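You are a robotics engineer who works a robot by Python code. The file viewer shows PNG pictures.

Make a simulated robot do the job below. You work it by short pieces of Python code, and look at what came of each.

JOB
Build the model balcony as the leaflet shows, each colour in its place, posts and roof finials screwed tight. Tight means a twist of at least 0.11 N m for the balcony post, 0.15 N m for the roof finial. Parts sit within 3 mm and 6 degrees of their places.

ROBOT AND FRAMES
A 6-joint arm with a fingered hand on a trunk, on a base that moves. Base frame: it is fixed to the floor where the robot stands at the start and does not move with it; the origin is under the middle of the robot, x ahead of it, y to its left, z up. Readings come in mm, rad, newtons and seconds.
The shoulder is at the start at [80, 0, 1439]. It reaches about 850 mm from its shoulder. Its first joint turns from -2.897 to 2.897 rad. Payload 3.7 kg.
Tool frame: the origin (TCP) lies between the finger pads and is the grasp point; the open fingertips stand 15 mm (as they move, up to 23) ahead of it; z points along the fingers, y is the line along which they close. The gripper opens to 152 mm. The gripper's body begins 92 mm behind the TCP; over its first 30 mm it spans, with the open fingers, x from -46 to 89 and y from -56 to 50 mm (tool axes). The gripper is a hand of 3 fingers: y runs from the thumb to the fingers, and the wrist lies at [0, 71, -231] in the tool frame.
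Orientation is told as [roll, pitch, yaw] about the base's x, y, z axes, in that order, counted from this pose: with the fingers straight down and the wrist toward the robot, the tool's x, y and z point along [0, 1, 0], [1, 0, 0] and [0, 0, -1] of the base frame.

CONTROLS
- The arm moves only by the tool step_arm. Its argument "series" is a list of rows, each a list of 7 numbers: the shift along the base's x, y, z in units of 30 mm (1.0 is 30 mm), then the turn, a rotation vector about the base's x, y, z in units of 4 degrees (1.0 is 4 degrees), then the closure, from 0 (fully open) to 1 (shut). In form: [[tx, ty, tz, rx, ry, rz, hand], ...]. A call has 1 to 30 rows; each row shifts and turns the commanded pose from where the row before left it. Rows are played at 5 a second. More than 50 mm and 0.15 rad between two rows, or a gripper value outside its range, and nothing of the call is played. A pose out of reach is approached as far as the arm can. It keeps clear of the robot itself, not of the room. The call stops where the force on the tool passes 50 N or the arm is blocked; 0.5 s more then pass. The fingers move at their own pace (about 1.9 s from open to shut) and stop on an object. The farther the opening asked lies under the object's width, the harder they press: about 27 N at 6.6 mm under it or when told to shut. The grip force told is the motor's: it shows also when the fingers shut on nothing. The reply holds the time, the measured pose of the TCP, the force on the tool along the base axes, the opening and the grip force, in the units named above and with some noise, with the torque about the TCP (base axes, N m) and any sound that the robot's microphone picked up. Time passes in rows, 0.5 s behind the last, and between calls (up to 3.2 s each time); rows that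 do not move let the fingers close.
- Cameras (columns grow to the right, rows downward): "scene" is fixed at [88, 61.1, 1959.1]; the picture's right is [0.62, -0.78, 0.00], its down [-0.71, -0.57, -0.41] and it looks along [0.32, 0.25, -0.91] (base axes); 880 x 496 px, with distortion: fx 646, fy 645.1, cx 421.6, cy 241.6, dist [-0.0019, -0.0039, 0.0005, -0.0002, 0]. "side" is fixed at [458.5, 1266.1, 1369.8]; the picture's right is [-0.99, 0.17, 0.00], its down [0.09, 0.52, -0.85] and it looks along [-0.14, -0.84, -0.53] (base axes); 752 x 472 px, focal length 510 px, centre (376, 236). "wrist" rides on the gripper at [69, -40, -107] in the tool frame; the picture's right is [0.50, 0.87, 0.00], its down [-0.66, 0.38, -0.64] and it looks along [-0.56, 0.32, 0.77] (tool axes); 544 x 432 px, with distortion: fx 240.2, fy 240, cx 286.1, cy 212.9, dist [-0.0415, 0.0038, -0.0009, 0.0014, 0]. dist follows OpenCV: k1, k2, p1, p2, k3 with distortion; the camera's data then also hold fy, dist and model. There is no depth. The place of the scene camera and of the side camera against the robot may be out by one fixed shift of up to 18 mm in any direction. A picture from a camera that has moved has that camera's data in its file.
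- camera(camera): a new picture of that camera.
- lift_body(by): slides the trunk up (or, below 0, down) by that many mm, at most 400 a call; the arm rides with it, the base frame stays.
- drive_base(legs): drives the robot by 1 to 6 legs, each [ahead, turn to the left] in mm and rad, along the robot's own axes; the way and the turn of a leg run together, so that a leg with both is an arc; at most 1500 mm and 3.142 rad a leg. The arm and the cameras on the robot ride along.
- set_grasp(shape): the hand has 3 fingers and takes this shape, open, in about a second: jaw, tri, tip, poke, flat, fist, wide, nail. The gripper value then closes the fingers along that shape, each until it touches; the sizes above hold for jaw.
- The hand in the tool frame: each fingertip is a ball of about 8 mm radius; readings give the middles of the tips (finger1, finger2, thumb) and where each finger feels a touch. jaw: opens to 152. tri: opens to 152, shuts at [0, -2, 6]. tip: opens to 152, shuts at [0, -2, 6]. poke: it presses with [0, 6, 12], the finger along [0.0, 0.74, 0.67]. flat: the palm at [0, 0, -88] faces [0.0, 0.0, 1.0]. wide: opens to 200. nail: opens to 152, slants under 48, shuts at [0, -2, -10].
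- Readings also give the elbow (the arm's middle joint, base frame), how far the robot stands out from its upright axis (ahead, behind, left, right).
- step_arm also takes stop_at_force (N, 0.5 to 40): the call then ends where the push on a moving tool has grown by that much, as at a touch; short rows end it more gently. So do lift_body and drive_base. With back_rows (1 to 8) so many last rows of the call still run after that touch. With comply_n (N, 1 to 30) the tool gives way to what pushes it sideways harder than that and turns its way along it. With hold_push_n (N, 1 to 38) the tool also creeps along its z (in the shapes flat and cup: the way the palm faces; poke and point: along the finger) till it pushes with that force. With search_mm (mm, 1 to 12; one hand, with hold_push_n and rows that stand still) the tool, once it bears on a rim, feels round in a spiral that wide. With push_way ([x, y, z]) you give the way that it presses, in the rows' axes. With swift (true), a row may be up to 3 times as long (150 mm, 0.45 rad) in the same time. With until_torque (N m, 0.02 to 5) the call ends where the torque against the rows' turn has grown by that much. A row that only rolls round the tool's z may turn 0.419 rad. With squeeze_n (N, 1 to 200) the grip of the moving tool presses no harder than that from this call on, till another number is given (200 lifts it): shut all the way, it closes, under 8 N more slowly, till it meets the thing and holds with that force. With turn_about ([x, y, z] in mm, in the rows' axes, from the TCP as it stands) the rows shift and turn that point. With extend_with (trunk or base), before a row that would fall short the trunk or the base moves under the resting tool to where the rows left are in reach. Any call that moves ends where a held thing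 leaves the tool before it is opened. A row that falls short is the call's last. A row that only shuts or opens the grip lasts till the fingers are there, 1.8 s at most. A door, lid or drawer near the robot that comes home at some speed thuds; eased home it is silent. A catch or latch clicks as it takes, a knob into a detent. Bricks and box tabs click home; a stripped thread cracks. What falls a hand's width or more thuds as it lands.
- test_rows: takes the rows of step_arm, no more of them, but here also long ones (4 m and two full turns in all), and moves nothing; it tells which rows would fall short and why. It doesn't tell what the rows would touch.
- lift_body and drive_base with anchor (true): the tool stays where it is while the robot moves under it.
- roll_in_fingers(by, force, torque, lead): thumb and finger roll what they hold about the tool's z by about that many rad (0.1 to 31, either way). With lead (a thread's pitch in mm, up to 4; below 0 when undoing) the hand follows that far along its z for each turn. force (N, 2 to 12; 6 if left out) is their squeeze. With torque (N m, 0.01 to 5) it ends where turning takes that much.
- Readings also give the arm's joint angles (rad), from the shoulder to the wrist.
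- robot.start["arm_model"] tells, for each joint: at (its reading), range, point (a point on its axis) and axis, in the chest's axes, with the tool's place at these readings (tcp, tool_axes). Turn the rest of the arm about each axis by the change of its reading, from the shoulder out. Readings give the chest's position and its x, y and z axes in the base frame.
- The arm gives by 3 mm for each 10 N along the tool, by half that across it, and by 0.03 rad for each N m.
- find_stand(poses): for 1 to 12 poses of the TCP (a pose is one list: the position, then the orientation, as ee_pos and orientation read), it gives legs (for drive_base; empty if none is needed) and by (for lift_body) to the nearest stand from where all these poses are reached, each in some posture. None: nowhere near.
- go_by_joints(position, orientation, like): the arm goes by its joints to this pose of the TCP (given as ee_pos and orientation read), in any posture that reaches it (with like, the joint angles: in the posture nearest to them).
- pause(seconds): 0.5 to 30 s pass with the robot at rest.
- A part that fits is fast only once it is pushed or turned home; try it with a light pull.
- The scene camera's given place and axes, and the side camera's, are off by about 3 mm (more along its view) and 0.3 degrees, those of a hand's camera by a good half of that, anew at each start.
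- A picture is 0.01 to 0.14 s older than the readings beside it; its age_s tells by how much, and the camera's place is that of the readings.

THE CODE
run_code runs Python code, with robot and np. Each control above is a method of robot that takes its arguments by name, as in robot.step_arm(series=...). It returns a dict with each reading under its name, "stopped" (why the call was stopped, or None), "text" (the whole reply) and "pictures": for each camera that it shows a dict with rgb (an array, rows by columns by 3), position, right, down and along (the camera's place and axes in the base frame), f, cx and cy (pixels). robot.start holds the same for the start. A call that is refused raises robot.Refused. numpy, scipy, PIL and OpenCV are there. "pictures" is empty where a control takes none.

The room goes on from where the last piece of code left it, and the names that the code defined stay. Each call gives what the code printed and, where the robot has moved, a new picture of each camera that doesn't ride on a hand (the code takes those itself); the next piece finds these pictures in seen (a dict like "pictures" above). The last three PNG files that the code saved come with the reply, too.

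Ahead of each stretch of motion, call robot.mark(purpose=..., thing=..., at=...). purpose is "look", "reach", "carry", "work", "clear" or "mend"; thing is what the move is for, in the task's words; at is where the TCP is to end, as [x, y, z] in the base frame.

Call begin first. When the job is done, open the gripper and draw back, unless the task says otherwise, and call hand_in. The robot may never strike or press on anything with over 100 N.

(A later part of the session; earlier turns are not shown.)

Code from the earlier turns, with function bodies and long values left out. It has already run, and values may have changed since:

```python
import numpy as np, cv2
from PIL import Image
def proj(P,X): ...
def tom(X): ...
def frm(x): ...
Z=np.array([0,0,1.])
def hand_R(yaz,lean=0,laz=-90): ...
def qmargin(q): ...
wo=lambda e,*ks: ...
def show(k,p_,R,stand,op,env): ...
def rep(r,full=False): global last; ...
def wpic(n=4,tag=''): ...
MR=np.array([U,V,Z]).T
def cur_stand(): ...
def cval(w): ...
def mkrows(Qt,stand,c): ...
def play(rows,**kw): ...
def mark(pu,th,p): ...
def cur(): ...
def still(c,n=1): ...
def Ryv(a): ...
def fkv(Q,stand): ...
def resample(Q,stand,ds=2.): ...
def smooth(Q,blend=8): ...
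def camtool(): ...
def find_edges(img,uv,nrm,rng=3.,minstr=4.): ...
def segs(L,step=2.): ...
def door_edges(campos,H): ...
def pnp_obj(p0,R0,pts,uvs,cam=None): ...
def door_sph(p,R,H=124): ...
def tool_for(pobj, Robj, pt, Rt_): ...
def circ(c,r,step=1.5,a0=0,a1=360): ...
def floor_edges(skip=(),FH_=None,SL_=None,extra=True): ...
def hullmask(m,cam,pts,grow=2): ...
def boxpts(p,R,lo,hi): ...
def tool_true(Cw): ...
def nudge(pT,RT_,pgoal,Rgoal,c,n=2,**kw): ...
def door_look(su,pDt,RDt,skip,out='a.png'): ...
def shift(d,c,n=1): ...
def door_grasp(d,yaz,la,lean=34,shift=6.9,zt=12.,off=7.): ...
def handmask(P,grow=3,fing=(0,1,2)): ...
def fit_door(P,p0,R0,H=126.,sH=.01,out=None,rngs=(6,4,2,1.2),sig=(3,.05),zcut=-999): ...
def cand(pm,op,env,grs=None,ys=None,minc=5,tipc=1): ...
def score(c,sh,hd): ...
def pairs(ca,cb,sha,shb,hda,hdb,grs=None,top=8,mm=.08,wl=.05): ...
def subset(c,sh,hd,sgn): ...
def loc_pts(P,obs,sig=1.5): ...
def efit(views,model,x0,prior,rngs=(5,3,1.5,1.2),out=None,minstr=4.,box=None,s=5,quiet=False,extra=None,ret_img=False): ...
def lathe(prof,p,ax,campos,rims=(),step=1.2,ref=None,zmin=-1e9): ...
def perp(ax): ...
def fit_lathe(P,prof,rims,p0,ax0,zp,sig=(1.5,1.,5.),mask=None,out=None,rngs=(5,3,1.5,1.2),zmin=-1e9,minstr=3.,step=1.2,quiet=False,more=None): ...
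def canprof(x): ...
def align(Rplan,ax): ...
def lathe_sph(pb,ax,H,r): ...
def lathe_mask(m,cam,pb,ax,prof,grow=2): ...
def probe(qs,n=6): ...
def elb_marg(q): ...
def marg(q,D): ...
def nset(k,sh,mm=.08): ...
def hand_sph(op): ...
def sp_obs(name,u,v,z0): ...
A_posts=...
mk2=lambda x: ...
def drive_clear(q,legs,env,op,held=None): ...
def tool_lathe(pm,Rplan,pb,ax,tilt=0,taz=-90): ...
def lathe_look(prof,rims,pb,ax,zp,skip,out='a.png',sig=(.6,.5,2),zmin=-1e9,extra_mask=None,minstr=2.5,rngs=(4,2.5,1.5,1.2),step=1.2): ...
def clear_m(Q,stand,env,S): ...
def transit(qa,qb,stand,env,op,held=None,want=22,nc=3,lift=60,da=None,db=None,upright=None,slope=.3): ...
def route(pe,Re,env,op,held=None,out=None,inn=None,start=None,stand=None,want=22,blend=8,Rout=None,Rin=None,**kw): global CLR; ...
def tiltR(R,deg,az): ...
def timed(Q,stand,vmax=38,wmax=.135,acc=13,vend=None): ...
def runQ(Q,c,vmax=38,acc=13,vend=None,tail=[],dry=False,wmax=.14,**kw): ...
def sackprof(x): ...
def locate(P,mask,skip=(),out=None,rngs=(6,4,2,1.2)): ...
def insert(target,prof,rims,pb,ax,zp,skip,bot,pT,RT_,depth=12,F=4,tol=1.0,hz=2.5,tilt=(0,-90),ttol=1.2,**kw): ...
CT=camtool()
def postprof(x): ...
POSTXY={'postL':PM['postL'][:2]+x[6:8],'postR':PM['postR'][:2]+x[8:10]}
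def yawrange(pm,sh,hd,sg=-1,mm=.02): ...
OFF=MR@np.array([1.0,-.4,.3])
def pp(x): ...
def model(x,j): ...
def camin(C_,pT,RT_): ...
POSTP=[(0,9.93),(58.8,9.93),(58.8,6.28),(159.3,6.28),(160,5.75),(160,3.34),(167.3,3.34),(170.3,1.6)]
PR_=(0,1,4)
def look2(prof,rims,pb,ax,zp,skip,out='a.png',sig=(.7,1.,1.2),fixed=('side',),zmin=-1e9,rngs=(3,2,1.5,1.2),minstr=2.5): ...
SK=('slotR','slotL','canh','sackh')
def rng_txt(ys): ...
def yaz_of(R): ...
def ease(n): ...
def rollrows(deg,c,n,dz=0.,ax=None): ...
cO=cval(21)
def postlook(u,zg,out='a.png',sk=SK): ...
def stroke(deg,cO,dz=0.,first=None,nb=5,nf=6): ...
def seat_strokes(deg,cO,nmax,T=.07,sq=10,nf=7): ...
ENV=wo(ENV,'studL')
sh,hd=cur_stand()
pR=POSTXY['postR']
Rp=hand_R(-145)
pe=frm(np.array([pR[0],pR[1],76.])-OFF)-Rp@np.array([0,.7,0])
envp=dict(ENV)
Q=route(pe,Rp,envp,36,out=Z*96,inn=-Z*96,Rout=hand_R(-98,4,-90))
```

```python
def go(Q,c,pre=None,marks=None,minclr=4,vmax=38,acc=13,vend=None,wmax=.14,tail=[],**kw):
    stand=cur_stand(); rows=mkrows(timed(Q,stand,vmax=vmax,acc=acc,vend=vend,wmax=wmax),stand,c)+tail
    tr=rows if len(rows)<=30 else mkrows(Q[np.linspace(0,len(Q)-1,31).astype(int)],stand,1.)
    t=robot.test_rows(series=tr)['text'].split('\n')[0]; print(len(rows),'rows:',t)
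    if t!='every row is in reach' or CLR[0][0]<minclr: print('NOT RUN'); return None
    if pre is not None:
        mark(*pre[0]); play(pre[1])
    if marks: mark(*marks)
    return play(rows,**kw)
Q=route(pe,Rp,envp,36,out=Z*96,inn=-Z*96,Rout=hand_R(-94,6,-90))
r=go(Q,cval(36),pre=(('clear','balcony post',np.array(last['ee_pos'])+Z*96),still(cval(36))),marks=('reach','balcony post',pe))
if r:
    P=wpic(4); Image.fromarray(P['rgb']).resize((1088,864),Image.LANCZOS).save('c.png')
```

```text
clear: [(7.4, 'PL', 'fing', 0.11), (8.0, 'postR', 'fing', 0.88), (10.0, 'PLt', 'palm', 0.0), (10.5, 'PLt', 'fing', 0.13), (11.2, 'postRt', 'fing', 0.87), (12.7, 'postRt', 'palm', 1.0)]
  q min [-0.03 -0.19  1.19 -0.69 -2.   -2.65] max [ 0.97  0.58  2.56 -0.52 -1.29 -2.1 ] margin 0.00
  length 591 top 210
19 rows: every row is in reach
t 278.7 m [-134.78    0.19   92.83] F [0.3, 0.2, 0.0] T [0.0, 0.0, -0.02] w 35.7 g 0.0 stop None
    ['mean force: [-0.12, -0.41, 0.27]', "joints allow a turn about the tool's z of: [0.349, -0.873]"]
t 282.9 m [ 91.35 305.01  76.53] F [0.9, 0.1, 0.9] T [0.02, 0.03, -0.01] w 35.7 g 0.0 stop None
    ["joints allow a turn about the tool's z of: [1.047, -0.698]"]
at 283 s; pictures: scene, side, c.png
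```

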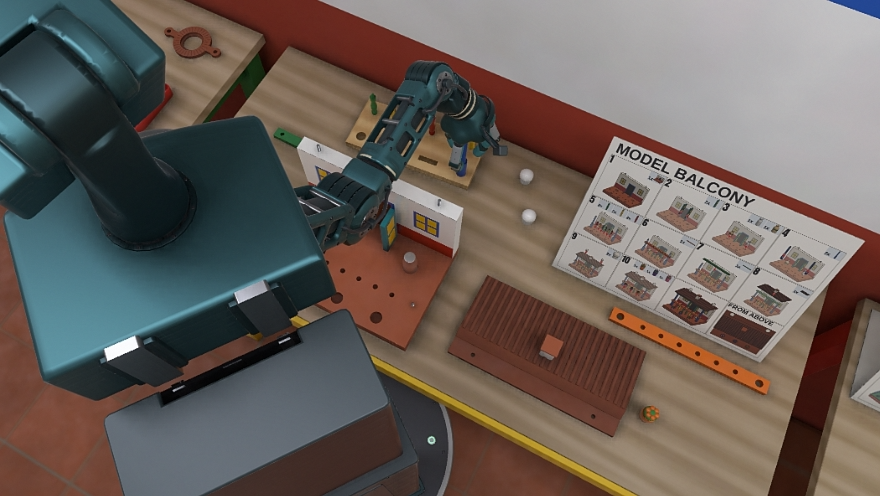

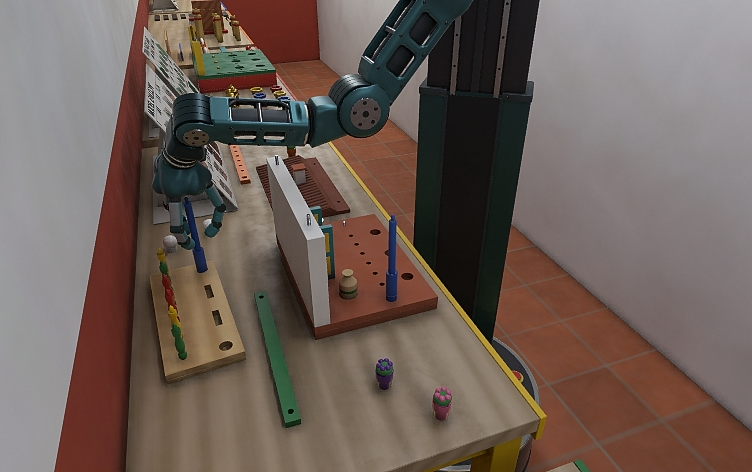

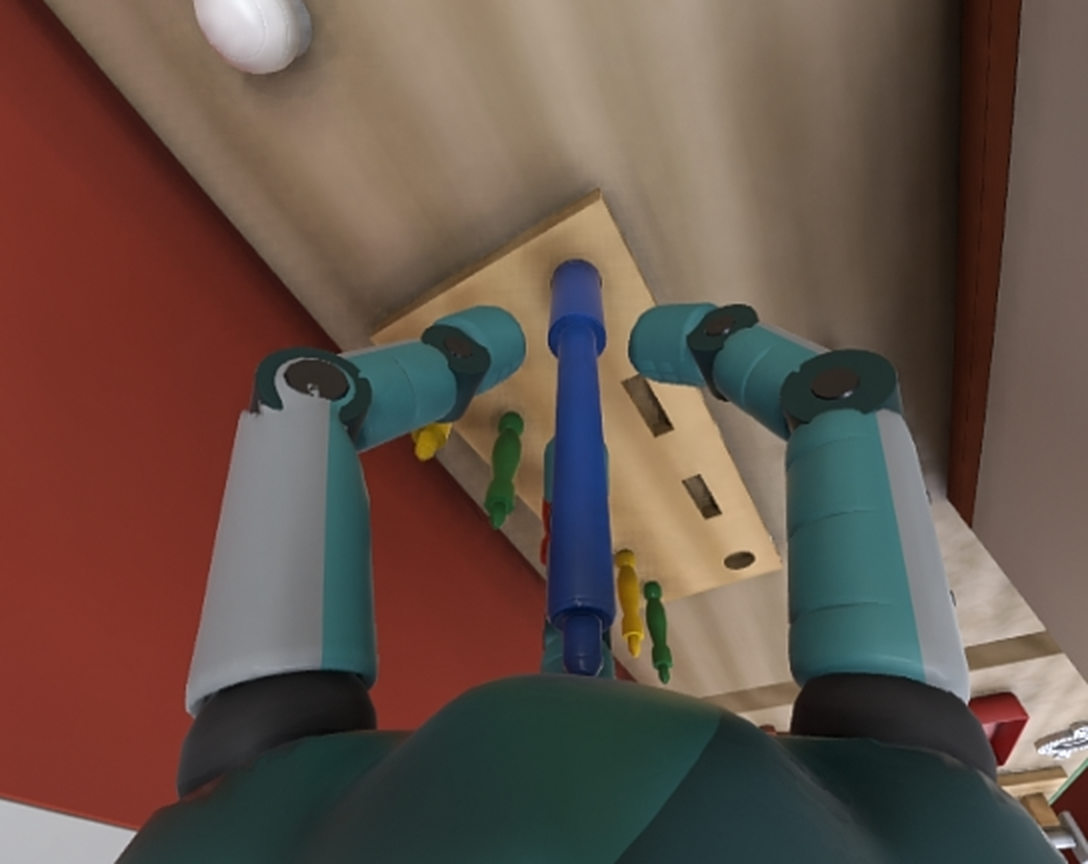

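```python
p_,R_=cur()
pb0=R_.T@(frm([pR[0],pR[1],-20])-p_); ax0=R_.T@Z; print(pb0,ax0)
pbR,axR=fit_lathe(P,POSTP,PR_,pb0,ax0,60,(2,1.5,1.),out='a.png',zmin=10.5)
print(pbR,axR[:2]*57.3,'at tips',pbR+axR*(pbR[2]-6))
print(last['fingertips'])
```

```text
[ 2.18  2.64 95.18] [-0.  0. -1.]
  efit n 204 med 0.36 inl 0.60 x [ 2.24  2.08  1.   -1.23 -1.47] sd [0.06 0.1  0.17 0.08 0.11]
[-1.45 -0.89 94.15] [1.45 1.26] at tips [0.79 1.04 6.05]
[[21.7, 13.0, 5.6], [-22.8, 13.4, 6.3], [-0.5, -26.3, 6.3]]
at 283 s; pictures: a.png
```

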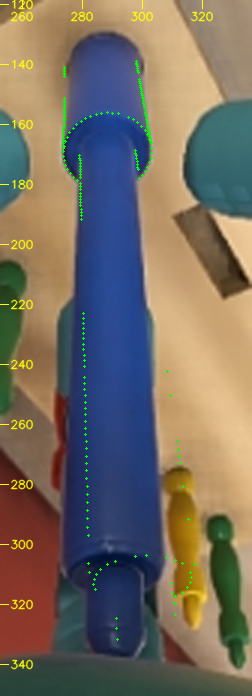

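```python
pbR,axR=fit_lathe(P,POSTP,PR_,np.array([-.5,.5,95.]),np.array([0,0,-1.]),60,(1.5,1.5,1.),out='a.png',zmin=10.5,rngs=(4,3,2,1.5,1.2))
print(pbR,axR[:2]*57.3,'at tips',pbR+axR*(pbR[2]-6))
```

```text
efit n 302 med 0.19 inl 0.88 x [-0.24  0.41 -0.84 -0.03 -0.08] sd [0.05 0.08 0.13 0.05 0.08]
[-0.99  0.71 95.84] [0.08 0.03] at tips [-0.87  0.75  6.  ]
at 283 s; pictures: a.png
```

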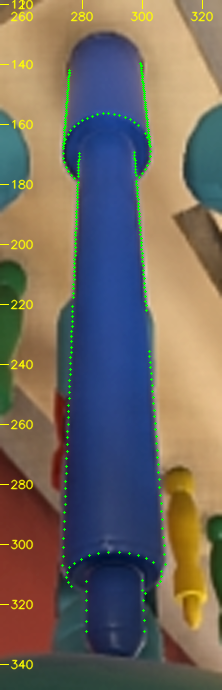

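```python
r=play(still(1.,2),squeeze_n=12)
if 6<r['gripper_width']<13:
    mark('carry','balcony post',frm([134.4,0,107]))
    r=robot.lift_body(by=114); rep(r)
    P=wpic(4); pbR,axR=fit_lathe(P,POSTP,PR_,pbR,axR,90,(1.,1.5,2.),out='a.png',rngs=(4,3,2,1.5,1.2)); print(pbR,axR[:2]*57.3)
    ENV=wo(ENV,'postR')
    p0,R0=cur(); held=lathe_sph(pbR,axR,170,10)
    pgo,Rgo=tool_lathe(np.array([134.4,0,13.5])-OFF,hand_R(-134),pbR,axR)
    Q=route(pgo,Rgo,wo(ENV,'studR'),9,held=held,inn=-Z*18,upright=(axR,30))
    p_,R_,_,_=fkv(Q,cur_stand()); print(tom(p_[::len(p_)//12]))
```

```text
t 284.8 m [ 91.31 304.81  76.53] F [0.6, 0.1, -0.2] T [-0.01, -0.02, 0.01] w 7.7 g 8.8 stop None
    ['mean force: [-0.04, 0.06, 0.14]', 'touch: [[5.7, 4.7, 4.4], [-7.7, 5.0, 6.7], [-1.9, -4.0, 5.9]]', "joints allow a turn about the tool's z of: [1.047, -0.698]"]
t 286.7 m [ 88.61 306.07 189.53] F [0.8, 0.1, -0.4] T [0.01, -0.02, 0.04] w 7.7 g 8.4 stop None
    ['touch: [[5.1, 5.0, 5.8], [-7.0, 4.7, 5.9], [-0.4, -2.8, 5.9]]']
  efit n 186 med 0.28 inl 0.76 x [ 1.12 -2.22  3.32  1.4  -0.83] sd [0.09 0.16 0.18 0.05 0.08]
[-0.07  1.79 92.49] [ 0.9  -1.37]
  clear: [(10.4, 'floor', 'held', 1.0), (21.0, 'wall', 'held', 0.46), (21.5, 'wall', 'fing', 0.6), (35.1, 'wsR', 'fing', 0.6), (36.4, 'table', 'held', 1.0), (51.8, 'Can', 'held', 0.97)]
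  q min [ 0.96 -0.39  1.18 -0.56 -1.42 -2.74] max [ 1.35  0.54  2.14 -0.29 -0.94 -2.18] margin 0.27
  length 401 top 213
[[ 88.72 306.37 189.36]
 [103.48 279.24 189.6 ]
 [122.37 253.83 194.55]
 [142.38 229.66 201.2 ]
 [161.86 205.   207.59]
 [178.94 178.26 211.89]
 [190.05 148.44 211.67]
 [190.64 117.42 205.16]
 [182.47  88.35 194.69]
 [170.    61.46 182.56]
 [155.66  36.37 168.75]
 [141.58  14.1  150.86]
 [133.69   2.26 123.65]]
at 287 s; pictures: scene, side, a.png
```

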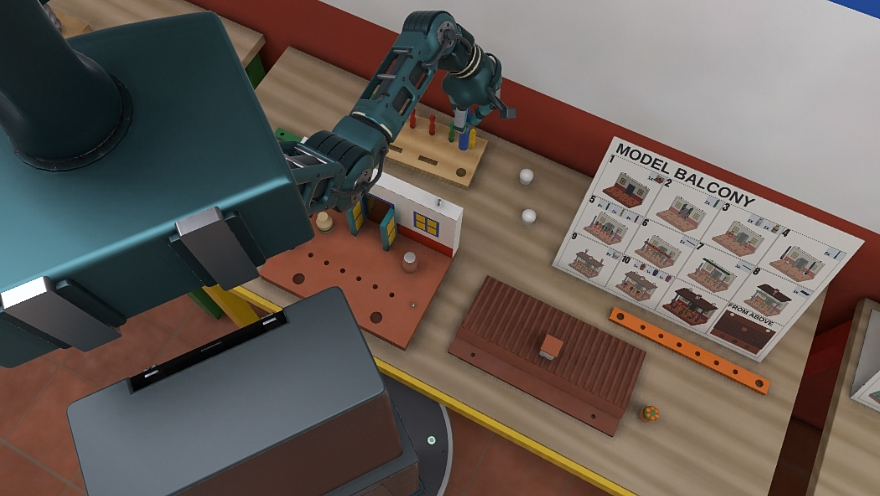

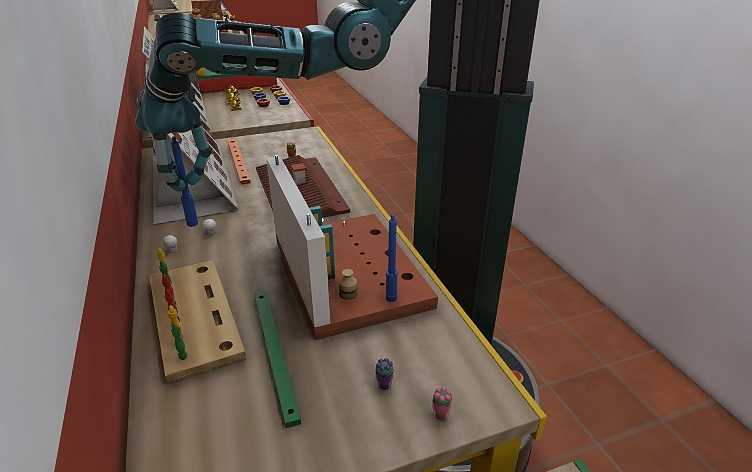

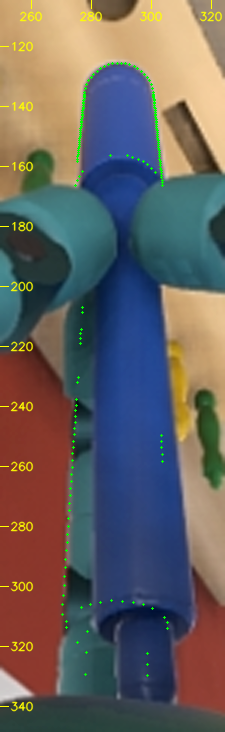

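```python
from scipy.optimize import minimize
def colmask(rgb,col):
    h=cv2.cvtColor(rgb,cv2.COLOR_RGB2HSV).astype(int); H,S_,V_=h[...,0],h[...,1],h[...,2]
    if col=='blue': return (H>105)&(H<135)&(S_>90)
    if col=='green': return (H>50)&(H<80)&(S_>110)
    if col=='yellow': return (H>17)&(H<34)&(S_>165)
    if col=='red': return ((H<5)|(H>172))&(S_>175)
def lathe_sil(cam,pb,ax,prof,shape,ss=2):
    m=np.zeros((shape[0]*ss,shape[1]*ss),np.uint8); a_,b_=perp(ax); t=np.linspace(0,2*np.pi,20,endpoint=False); c=np.cos(t)[:,None]*a_+np.sin(t)[:,None]*b_
    prof=np.array(prof,float); X=(pb+prof[:,0,None,None]*ax+prof[:,1,None,None]*c[None]).reshape(-1,3); uv=((proj(cam,X)+.5)*ss-.5).reshape(len(prof),20,2)
    for i in range(len(prof)-1):
        cv2.fillConvexPoly(m,cv2.convexHull(np.int32(np.round(uv[i:i+2].reshape(-1,2)*16))),1,cv2.LINE_8,4)
    return m
def color_init(P,prof,col,pb,ax,zp,tl=8,st=2,lat=(0,),mask=None):
    cm=colmask(P['rgb'],col); hm=handmask(P,0,(0,2))>0 if mask is None else mask
    W=np.where(cm,1.,np.where(hm,0.,-1.)); W=cv2.resize(W.astype(np.float32),None,fx=2,fy=2,interpolation=cv2.INTER_LINEAR)
    a_,b_=perp(ax); piv=pb+ax*zp
    def pose(x):
        n=ax+np.radians(x[3])*a_+np.radians(x[4])*b_; n/=np.linalg.norm(n); return piv+x[0]*a_+x[1]*b_+x[2]*ax-n*zp,n
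    def f(x): return -W[lathe_sil(CT,*pose(x),prof,cm.shape)>0].sum()/4+ (x[:3]**2).sum()*3+(x[3:]**2).sum()*.3
    G=[np.array([l1,l2,0,i,j],float) for i in np.arange(-tl,tl+.1,st) for j in np.arange(-tl,tl+.1,st) for l1 in lat for l2 in lat]
    x=min(G,key=f); x=minimize(f,x,method='Nelder-Mead',options=dict(initial_simplex=np.vstack([x,x+np.eye(5)*1.]),maxfev=150)).x
    return pose(x)
pbR,axR=color_init(P,POSTP,'blue',np.array([-.9,1.5,95.8]),np.array([0,0,-1.]),90); print(pbR,axR[:2]*57.3)
pbR,axR=fit_lathe(P,POSTP,PR_,pbR,axR,90,(.7,1.,1.5),out='a.png',rngs=(3,2,1.5,1.2)); print(pbR,axR[:2]*57.3,'at tips',pbR+axR*(pbR[2]-6))
```

```text
[-2.62  2.69 96.53] [0.27 0.59]
  efit n 272 med 0.18 inl 0.85 x [ 0.41 -1.06  0.84 -0.28  0.41] sd [0.07 0.11 0.12 0.04 0.06]
[-0.91  1.84 95.68] [-0.14  0.87] at tips [-1.13  3.21  6.01]
at 287 s; pictures: a.png
```

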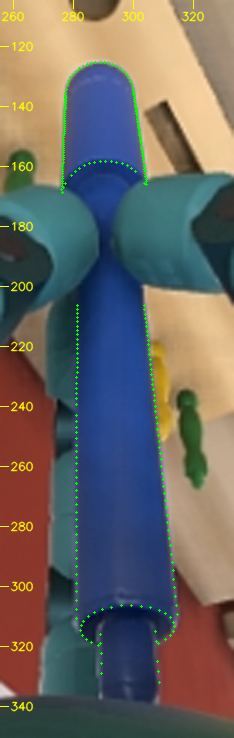

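```python
held=lathe_sph(pbR,axR,170,10)
pgo,Rgo=tool_lathe(np.array([134.4,0,13.0])-OFF,hand_R(-134),pbR,axR)
Q=route(pgo,Rgo,wo(ENV,'studR'),9,held=held,inn=-Z*18,upright=(axR,30),want=26)
r=go(Q,1.,marks=('carry','balcony post',pgo),vmax=32,acc=10,minclr=6)
if r:
    P=wpic(4); pbR,axR=color_init(P,POSTP,'blue',pbR,axR,90,tl=4)
    pbR,axR,pT,RT_,bot,Cw,P=look2(POSTP,PR_,pbR,axR,90,SK)
    Image.fromarray(P['rgb']).resize((1088,864),Image.LANCZOS).save('c.png')
```

```text
clear: [(9.9, 'floor', 'held', 1.0), (25.5, 'wall', 'fing', 0.64), (26.0, 'wall', 'held', 0.46), (35.9, 'table', 'held', 1.0), (41.3, 'wsR', 'fing', 0.67), (51.9, 'Can', 'held', 0.97)]
  q min [ 0.96 -0.36  1.18 -0.56 -1.48 -2.8 ] max [ 1.4   0.54  2.15 -0.21 -0.99 -2.18] margin 0.20
  length 419 top 228
16 rows: every row is in reach
t 290.4 m [138.61  -0.02 109.63] F [0.1, 0.1, -0.7] T [-0.01, 0.01, -0.04] w 8.8 g 8.7 stop None
    ['touch: [[4.8, 4.6, 4.7], [-6.1, 4.9, 6.5], [-1.3, -3.6, 6.3]]', "joints allow a turn about the tool's z of: [1.571, 0.0]"]
  efit n 120 med 0.13 inl 0.97 x [-0.   -0.43  0.33  0.81 -0.12  0.06] sd [0.36 0.22 0.5  1.22 1.29 0.77]
  efit n 356 med 0.19 inl 0.83 x [ 0.49 -1.29  1.06  0.05  0.13] sd [0.06 0.09 0.09 0.04 0.05]
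  bottom [135.83  -1.28  13.94] tilt deg [0.34 0.11] tcp [139.23   0.36 109.28] in tool [-1.17  1.68 95.39] [0.07 0.8 ]
at 290 s; pictures: scene, side, a.png, c.png
```

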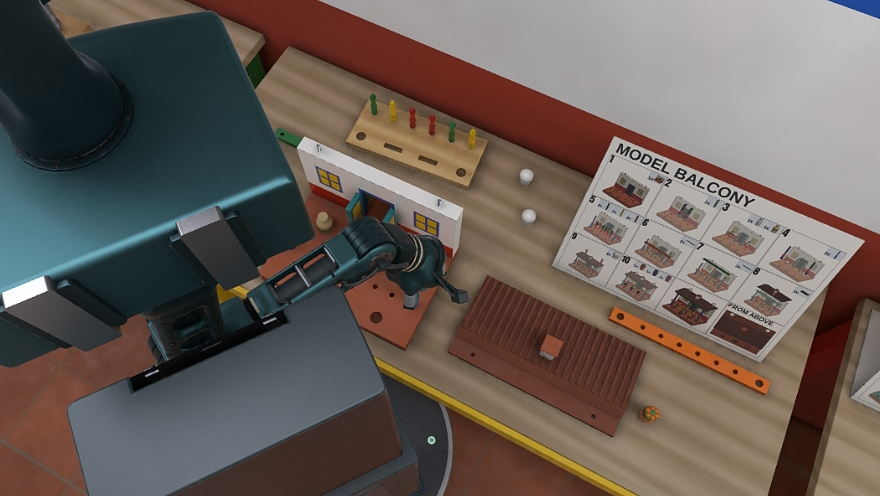

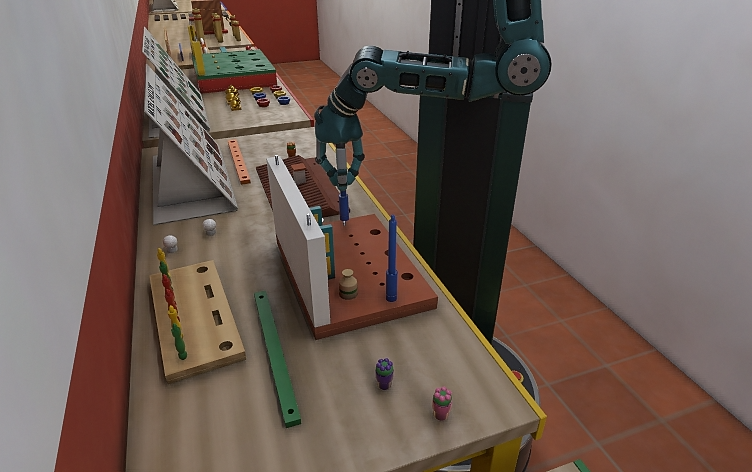

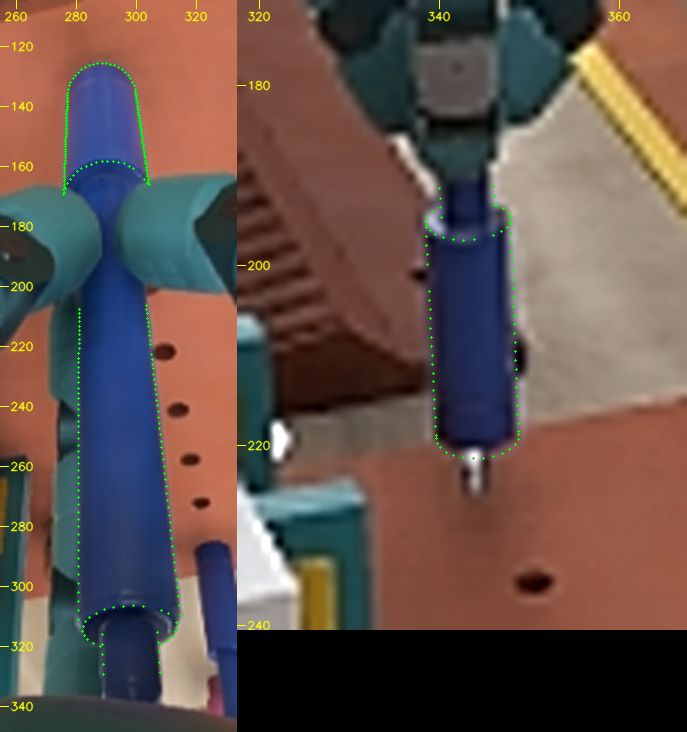

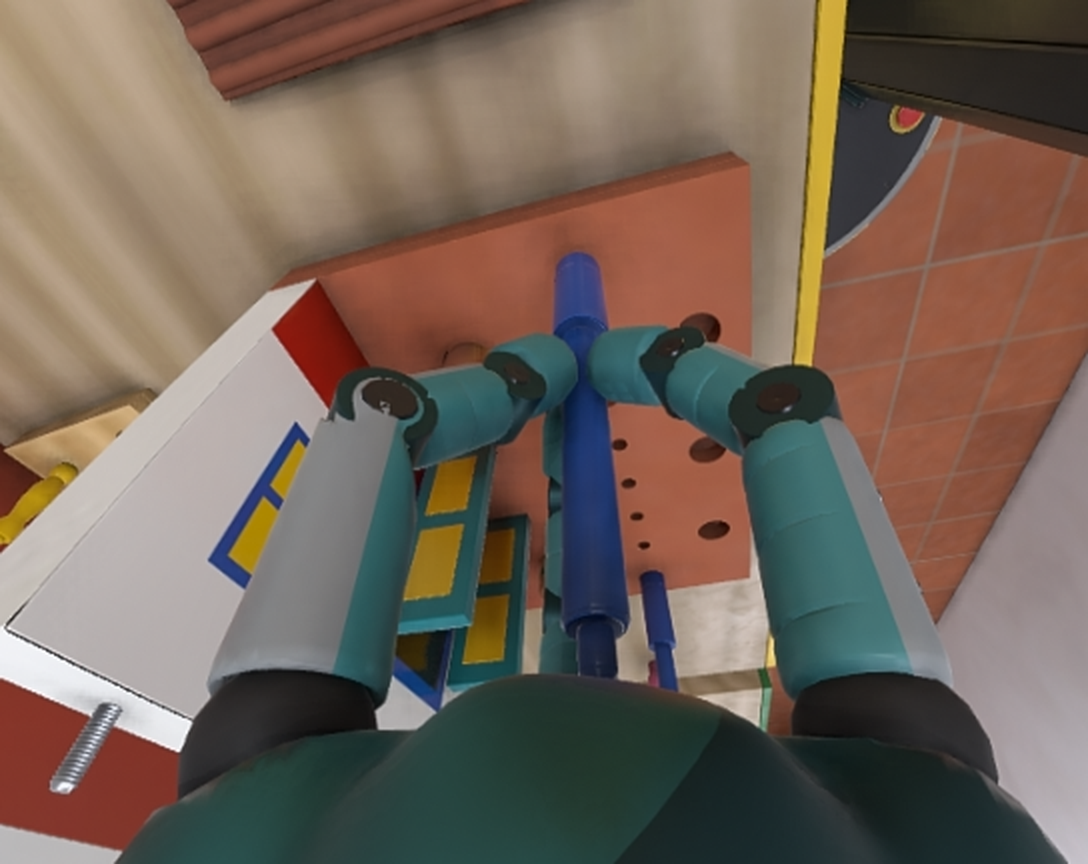

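```python
err=np.array([134.4-bot[0],-bot[1],0])
r=play(shift(MR@err-Z*2.5,1.,2)+shift(-Z*11,1.,8),stop_at_force=3)
pbR,axR,pT,RT_,bot,Cw,P=look2(POSTP,PR_,pbR,axR,90,SK)
print(yaz_of(RT_),np.degrees(-RT_[:,2]@MR)[:2])
```

```text
t 292.3 m [138.93   3.59 104.53] F [0.8, -0.4, 0.8] T [0.0, 0.0, -0.02] w 7.6 g 10.3 stop stopped in row 7: the force on the tool changed by as much as was asked; the commanded pose now lies on the row's line, as far along as the tool got
    ['touch: [[4.5, 4.6, 4.8], [-7.0, 4.9, 4.6], [-0.5, -5.0, 6.1]]', "joints allow a turn about the tool's z of: [1.571, 0.0]", "stopped in row 7: the force on the tool changed by as much as was asked; the commanded pose now lies on the row's line, as far along as the tool got"]
  efit n 133 med 0.11 inl 0.98 x [-1.05 -0.24  0.16 -0.49 -0.22 -0.42] sd [0.35 0.21 0.47 1.17 1.25 0.75]
  efit n 364 med 0.20 inl 0.83 x [-0.21  0.23 -0.15 -0.19 -0.22] sd [0.06 0.09 0.1  0.04 0.05]
  bottom [135.28   1.97   7.86] tilt deg [-0.08 -0.45] tcp [138.3    2.7  103.38] in tool [-1.75  1.6  95.53] [0.29 0.99]
-133.7015986674716 [0.39 0.47]
at 292 s; pictures: scene, side, a.png
```

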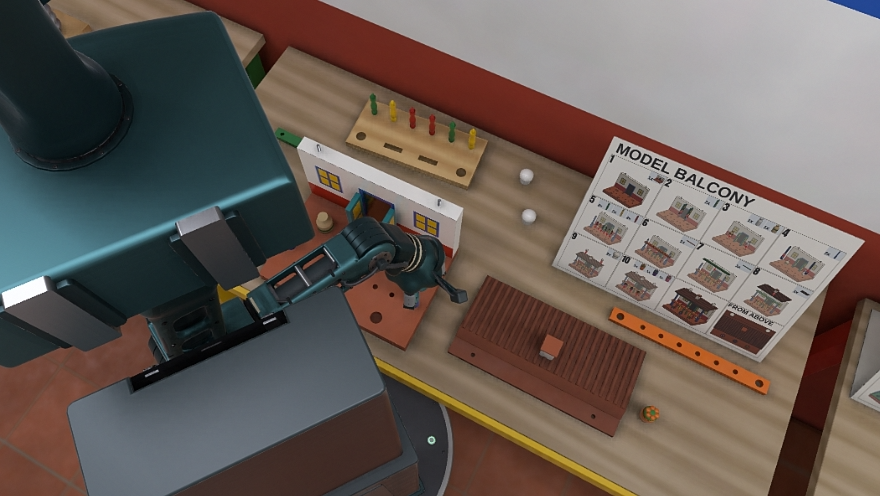

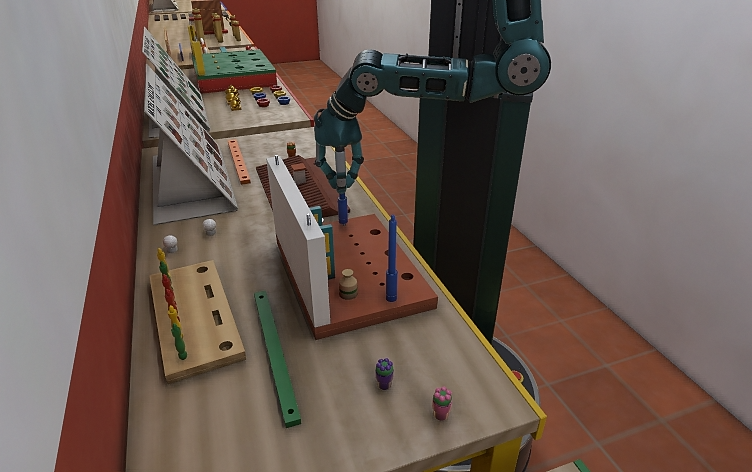

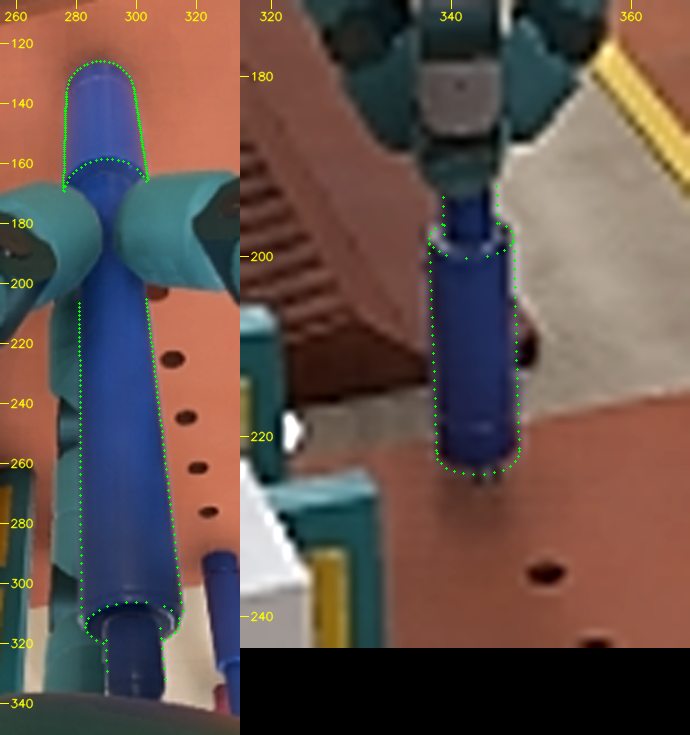

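```python
err=np.array([134.4-bot[0],-bot[1],0])*.7
r=play(shift(Z*1.3,1.)+shift(MR@err,1.))
pbR,axR,pT,RT_,bot,Cw,P=look2(POSTP,PR_,pbR,axR,90,SK)
err=np.array([134.4-bot[0],-bot[1],0])
if np.linalg.norm(err)<1.0:
    r=play(shift(MR@err*.5-Z*.8,1.)+shift(-Z*8,1.,6),stop_at_force=3)
    pbR,axR,pT,RT_,bot,Cw,P=look2(POSTP,PR_,pbR,axR,90,SK)
    print(yaz_of(RT_),np.degrees(-RT_[:,2]@MR)[:2])
```

```text
t 293.2 m [136.28   2.08 104.53] F [-0.6, -0.5, -0.3] T [-0.01, -0.01, 0.03] w 8.4 g 8.1 stop None
    ['touch: [[5.2, 5.0, 6.3], [-6.9, 4.9, 5.4], [-0.7, -3.8, 5.9]]', "joints allow a turn about the tool's z of: [1.571, 0.0]"]
  efit n 123 med 0.10 inl 0.99 x [-0.47 -0.27  0.22 -0.33 -0.18 -0.32] sd [0.35 0.21 0.48 1.2  1.28 0.75]
  efit n 358 med 0.18 inl 0.86 x [-0.02  0.03 -0.27 -0.31  0.23] sd [0.06 0.09 0.1  0.04 0.05]
  bottom [134.17   0.7    8.16] tilt deg [-0.46 -0.52] tcp [136.62   1.31 103.94] in tool [-1.42  1.13 95.8 ] [0.06 1.29]
t 295.1 m [136.77   0.97  99.03] F [0.1, 0.4, 0.7] T [0.0, 0.04, -0.01] w 8.3 g 10.6 stop stopped in row 7: the force on the tool changed by as much as was asked; the commanded pose now lies on the row's line, as far along as the tool got
    ['touch: [[5.8, 5.4, 4.9], [-6.8, 4.7, 5.2], [-1.3, -2.6, 6.1]]', "joints allow a turn about the tool's z of: [1.745, 0.0]", "stopped in row 7: the force on the tool changed by as much as was asked; the commanded pose now lies on the row's line, as far along as the tool got"]
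  efit n 129 med 0.10 inl 0.99 x [-1.3  -0.99  0.27  0.08  0.11  0.58] sd [0.34 0.21 0.47 1.17 1.25 0.76]
  efit n 357 med 0.20 inl 0.81 x [ 0.27 -0.35  0.71  0.61 -0.14] sd [0.06 0.09 0.09 0.04 0.05]
  bottom [133.71  -0.2    3.01] tilt deg [ 0.15 -0.11] tcp [136.69   1.11  98.07] in tool [-1.29  1.84 95.09] [0.2  0.68]
-133.7676326854481 [0.47 0.52]
at 295 s; pictures: scene, side, a.png
```

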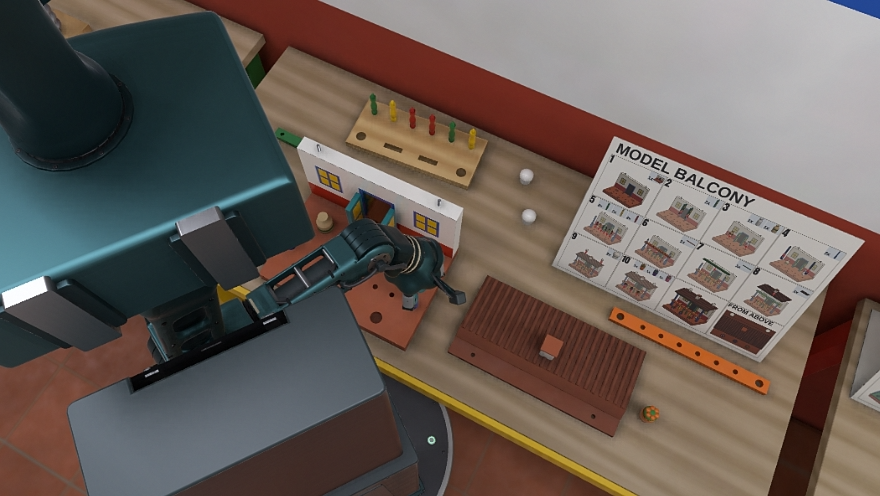

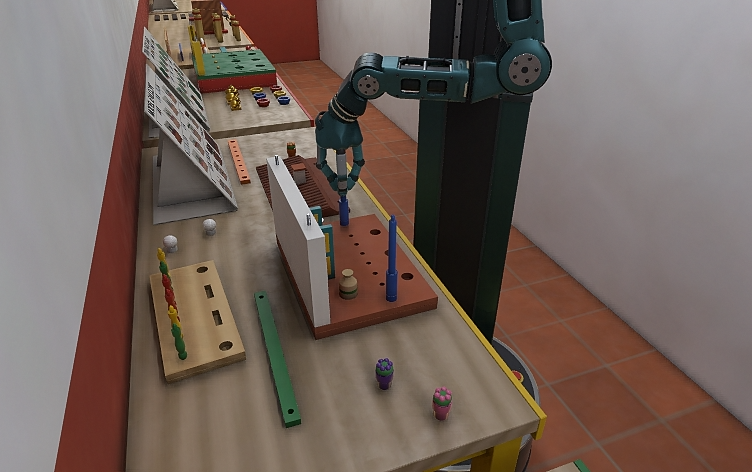

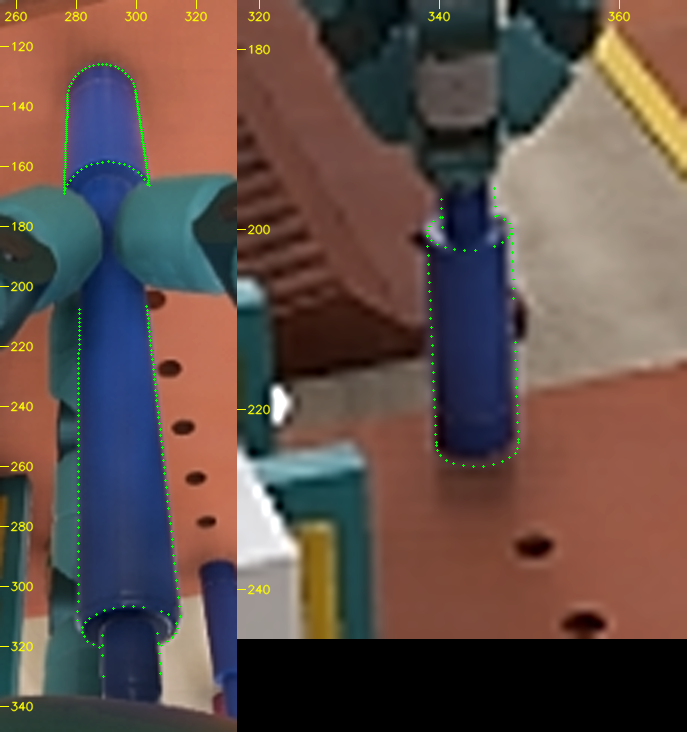

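```python
mark('work','balcony post',np.array(last['ee_pos'])-Z*2)
ta=RT_@(pbR+axR*(pbR[2]-6)); ta[2]=0; print(ta)
rows=[[0,0,0,0,0,-94/12/4,1.]]*12
print(robot.test_rows(series=rows)['text'].split('\n')[0])
r=play(rows,turn_about=[float(x) for x in ta],hold_push_n=3)
pbR,axR,pT,RT_,bot,Cw,P=postlook(134.4,3.2)
print(last['text'])
```

```text
[-2.    2.41  0.  ]
every row is in reach
t 298.0 m [136.44  -3.15  97.93] F [-0.2, 2.3, 3.1] T [0.02, -0.01, 0.0] w 8.3 g 12.4 stop None
    ['touch: [[4.8, 5.2, 5.3], [-7.4, 5.3, 4.9], [-1.2, -2.8, 6.1]]', "joints allow a turn about the tool's z of: [0.0, -1.745]"]
  efit n 155 med 0.08 inl 1.00 x [-0.86 -0.31  1.07 -0.61 -0.21 -0.41] sd [0.28 0.2  0.21 1.03 1.3  0.44]
  efit n 155 med 0.08 inl 1.00 x [-0.86 -0.3   1.07 -0.63 -0.2  -0.43] sd [0.28 0.2  0.21 1.03 1.3  0.44]
  efit n 415 med 0.21 inl 0.90 x [-0.16  0.03 -0.1   0.06  0.02] sd [0.05 0.06 0.06 0.03 0.04]
  bottom [134.31   0.14   3.1 ] tilt deg [ 0.05 -0.03] tcp [135.94  -3.16  98.02] in tool [-0.66  2.66 94.96] [-0.22  0.47]
  yaz 131.9 tool tilt [ 0.2  -0.53]
time_s: 298.0
ee_pos: [367.6, 309.9, 884.5]
orientation: [-0.001, -0.009, 0.931]
force: [-0.2, 2.3, 3.1]
ft_torque: [0.02, -0.01, 0.0]
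gripper_width: 8.3
grasp_force: 12.4
shape: tip
fingertips: [[10.5, 5.8, 4.9], [-12.1, 6.9, 4.5], [0.4, -9.2, 5.5]]
touch: [[4.8, 5.2, 5.3], [-7.4, 5.3, 4.9], [-1.2, -2.8, 6.1]]
joint angles: [1.23, -0.105, 0.0, 1.744, -0.632, -1.953, -1.185]
elbow: [145.5, 395.3, 1133.4]
joints allow a turn about the tool's z of: [0.0, -1.745]
trunk travel left (down, up): [-837.0, 3.0]
robot x, y, heading: [113.2, 323.1, 1.126]
stands out: [268.0, 268.0, 304.0, 304.0]
chest position: [112.3, 321.1, 1475.7]
chest axes: [[0.432, 0.9019, -0.0003], [-0.9019, 0.432, -0.0001], [0.0, 0.0004, 1.0]]
at 298 s; pictures: scene, side, a.png
```

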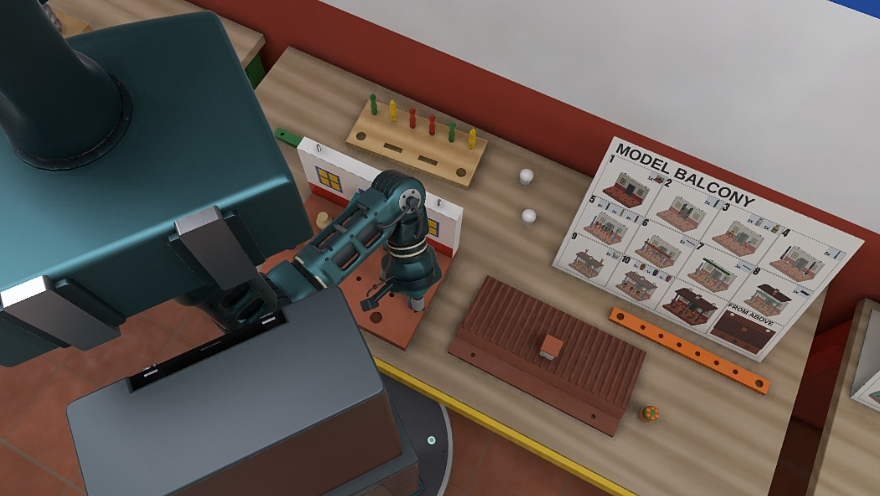

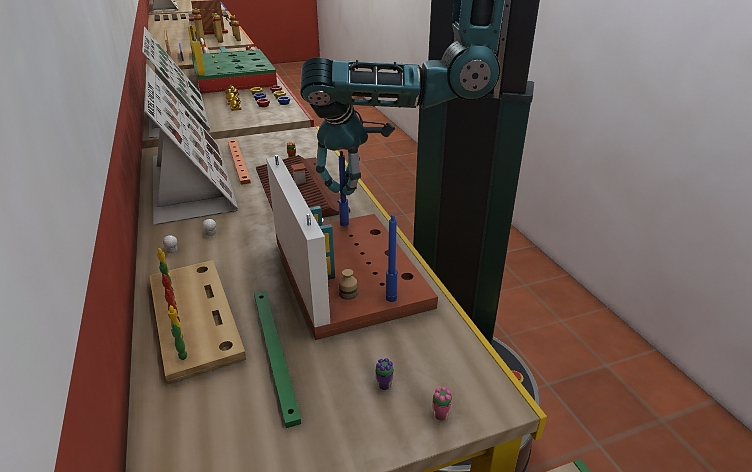

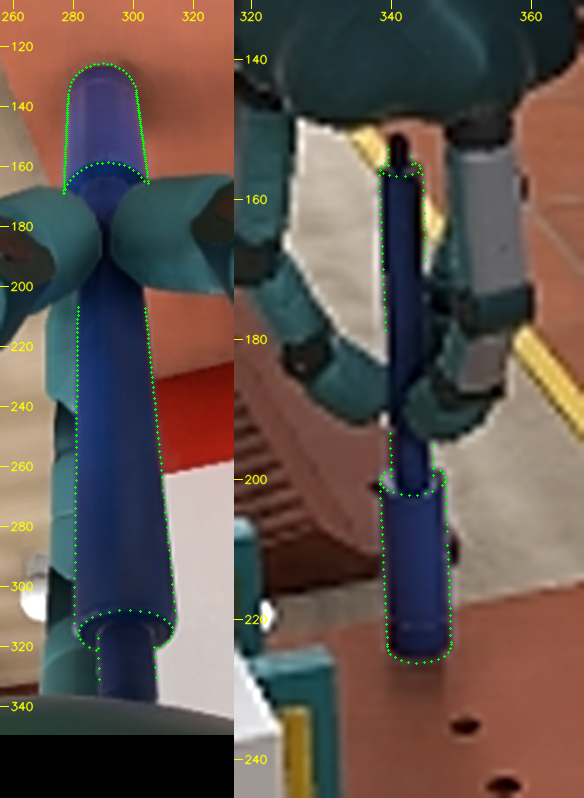

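```python
d0=MR@np.array([135.0-tom(pT)[0],0-tom(pT)[1],-1.5])
DEG=95
rows=still(cO)+shift(d0,cO)+rollrows(DEG,cO,6)+still(1.)+rollrows(-DEG,1.,7)
print(robot.test_rows(series=rows)['text'].split('\n')[0])
r=play(rows,squeeze_n=8)
pbR,axR,pT,RT_,bot,Cw,P=postlook(134.4,2.8)
```

```text
every row is in reach
t 303.7 m [134.45   0.11  95.23] F [-1.2, 3.3, 0.4] T [0.03, -0.01, 0.03] w 10.0 g 7.6 stop None
    ['touch: [[5.6, 2.9, 5.0], [-6.2, 3.7, 6.4], [0.5, -5.7, 6.2]]', "joints allow a turn about the tool's z of: [0.0, -1.745]"]
  efit n 153 med 0.09 inl 1.00 x [-0.71 -0.55 -0.07 -1.59 -0.29  3.14] sd [0.28 0.2  0.21 1.04 1.32 0.44]
  efit n 153 med 0.09 inl 1.00 x [-0.71 -0.55 -0.07 -1.6  -0.31  3.14] sd [0.28 0.2  0.21 1.04 1.32 0.44]
  efit n 396 med 0.21 inl 0.90 x [ 0.04  0.05  0.19 -0.03  0.09] sd [0.04 0.06 0.06 0.03 0.04]
  bottom [134.46   0.     2.99] tilt deg [0.05 0.09] tcp [135.19  -0.71  95.18] in tool [ 0.8   0.22 92.19] [-0.56  0.53]
  yaz 132.3 tool tilt [-0.01 -0.68]
at 304 s; pictures: scene, side, a.png
```

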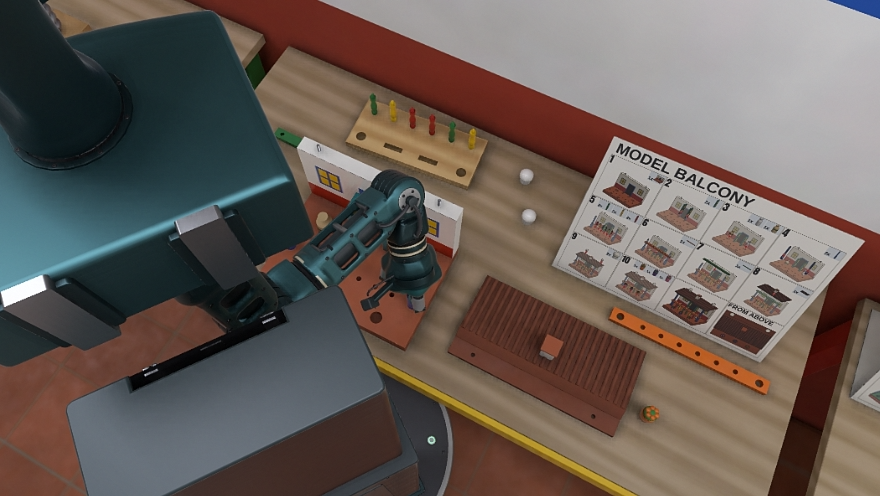

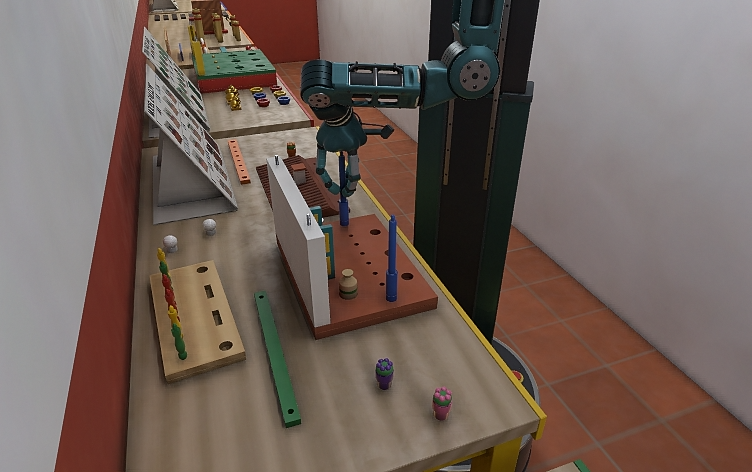

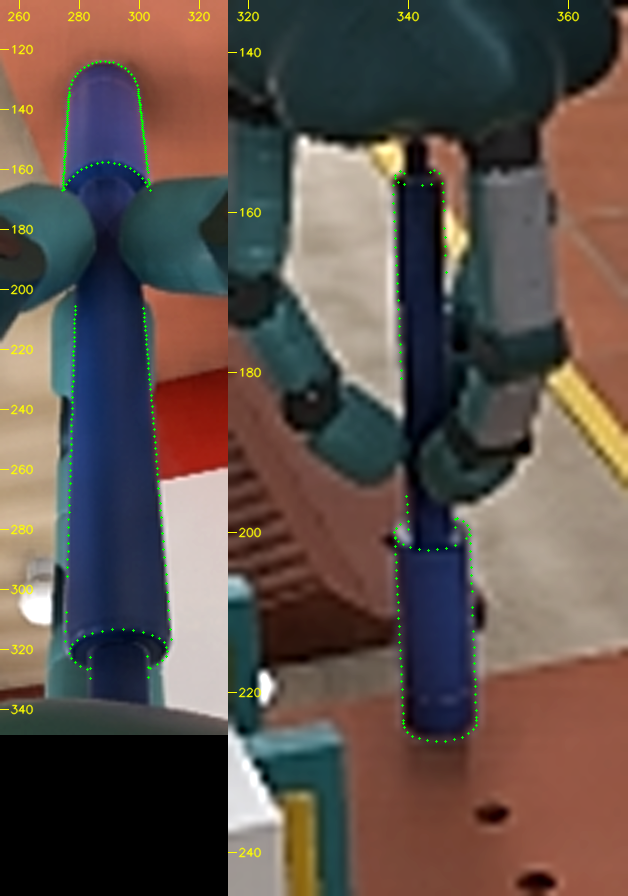

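```python
st1=stroke(DEG,cO,nb=6,nf=7); s0=[list(x) for x in st1]; s0[0]=shift(MR@np.array([-.7,0,0]),cO)[0]
r=play(still(cO)+s0,squeeze_n=8)
r=play(st1,squeeze_n=8)
for k in range(3):
    if r['stopped'] or abs(r['ft_torque'][2])>.08: break
    r=play(st1+st1,squeeze_n=8)
pbR,axR,pT,RT_,bot,Cw,P=postlook(134.4,.9)
```

```text
t 309.1 m [134.96   0.11  95.63] F [-0.8, 0.7, 0.6] T [-0.03, -0.04, 0.06] w 10.1 g 5.8 stop None
    ['touch: [[6.0, 2.9, 5.3], [-5.5, 3.2, 6.0], [0.4, -5.5, 6.5]]', "joints allow a turn about the tool's z of: [0.0, -1.745]"]
t 314.2 m [133.47  -0.71  94.83] F [-0.5, 2.8, 0.9] T [0.05, -0.02, 0.07] w 9.7 g 8.0 stop None
    ['touch: [[4.9, 3.7, 6.7], [-5.6, 3.1, 4.9], [-0.7, -6.3, 6.4]]', "joints allow a turn about the tool's z of: [0.0, -1.745]"]
t 324.5 m [133.96  -0.81  95.03] F [-3.2, -2.3, -0.6] T [-0.03, 0.03, 0.0] w 9.7 g 7.7 stop None
    ['touch: [[5.9, 3.4, 4.6], [-5.7, 3.6, 5.4], [0.2, -6.3, 6.5]]', "joints allow a turn about the tool's z of: [0.0, -1.745]"]
t 335.3 m [135.22   1.38  94.83] F [0.4, 0.1, 2.4] T [0.0, 0.02, 0.01] w 8.9 g 5.9 stop None
    ['touch: [[6.5, 3.0, 5.8], [-4.9, 3.7, 5.7], [-0.1, -6.2, 5.4]]', "joints allow a turn about the tool's z of: [0.0, -1.745]"]
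t 345.9 m [135.2    1.28  94.53] F [-0.7, 0.9, -0.2] T [0.0, -0.05, -0.01] w 9.5 g 7.8 stop None
    ['touch: [[5.2, 3.0, 6.1], [-5.0, 2.8, 5.7], [0.2, -6.4, 6.0]]', "joints allow a turn about the tool's z of: [0.0, -1.745]"]
  efit n 153 med 0.08 inl 1.00 x [-0.35  0.74 -0.29 -1.72 -0.9  -0.45] sd [0.28 0.2  0.21 1.03 1.31 0.43]
  efit n 153 med 0.08 inl 1.00 x [-0.35  0.74 -0.29 -1.71 -0.93 -0.44] sd [0.28 0.2  0.21 1.03 1.31 0.43]
  efit n 404 med 0.21 inl 0.89 x [-0.1   0.03  0.09 -0.03  0.07] sd [0.04 0.05 0.06 0.03 0.04]
  bottom [134.36   0.09   0.99] tilt deg [0.03 0.07] tcp [134.66   0.01  95.21] in tool [ 0.15 -0.61 94.22] [-0.06  0.56]
  yaz 132.3 tool tilt [ 0.37 -0.39]
at 346 s; pictures: scene, side, a.png
```

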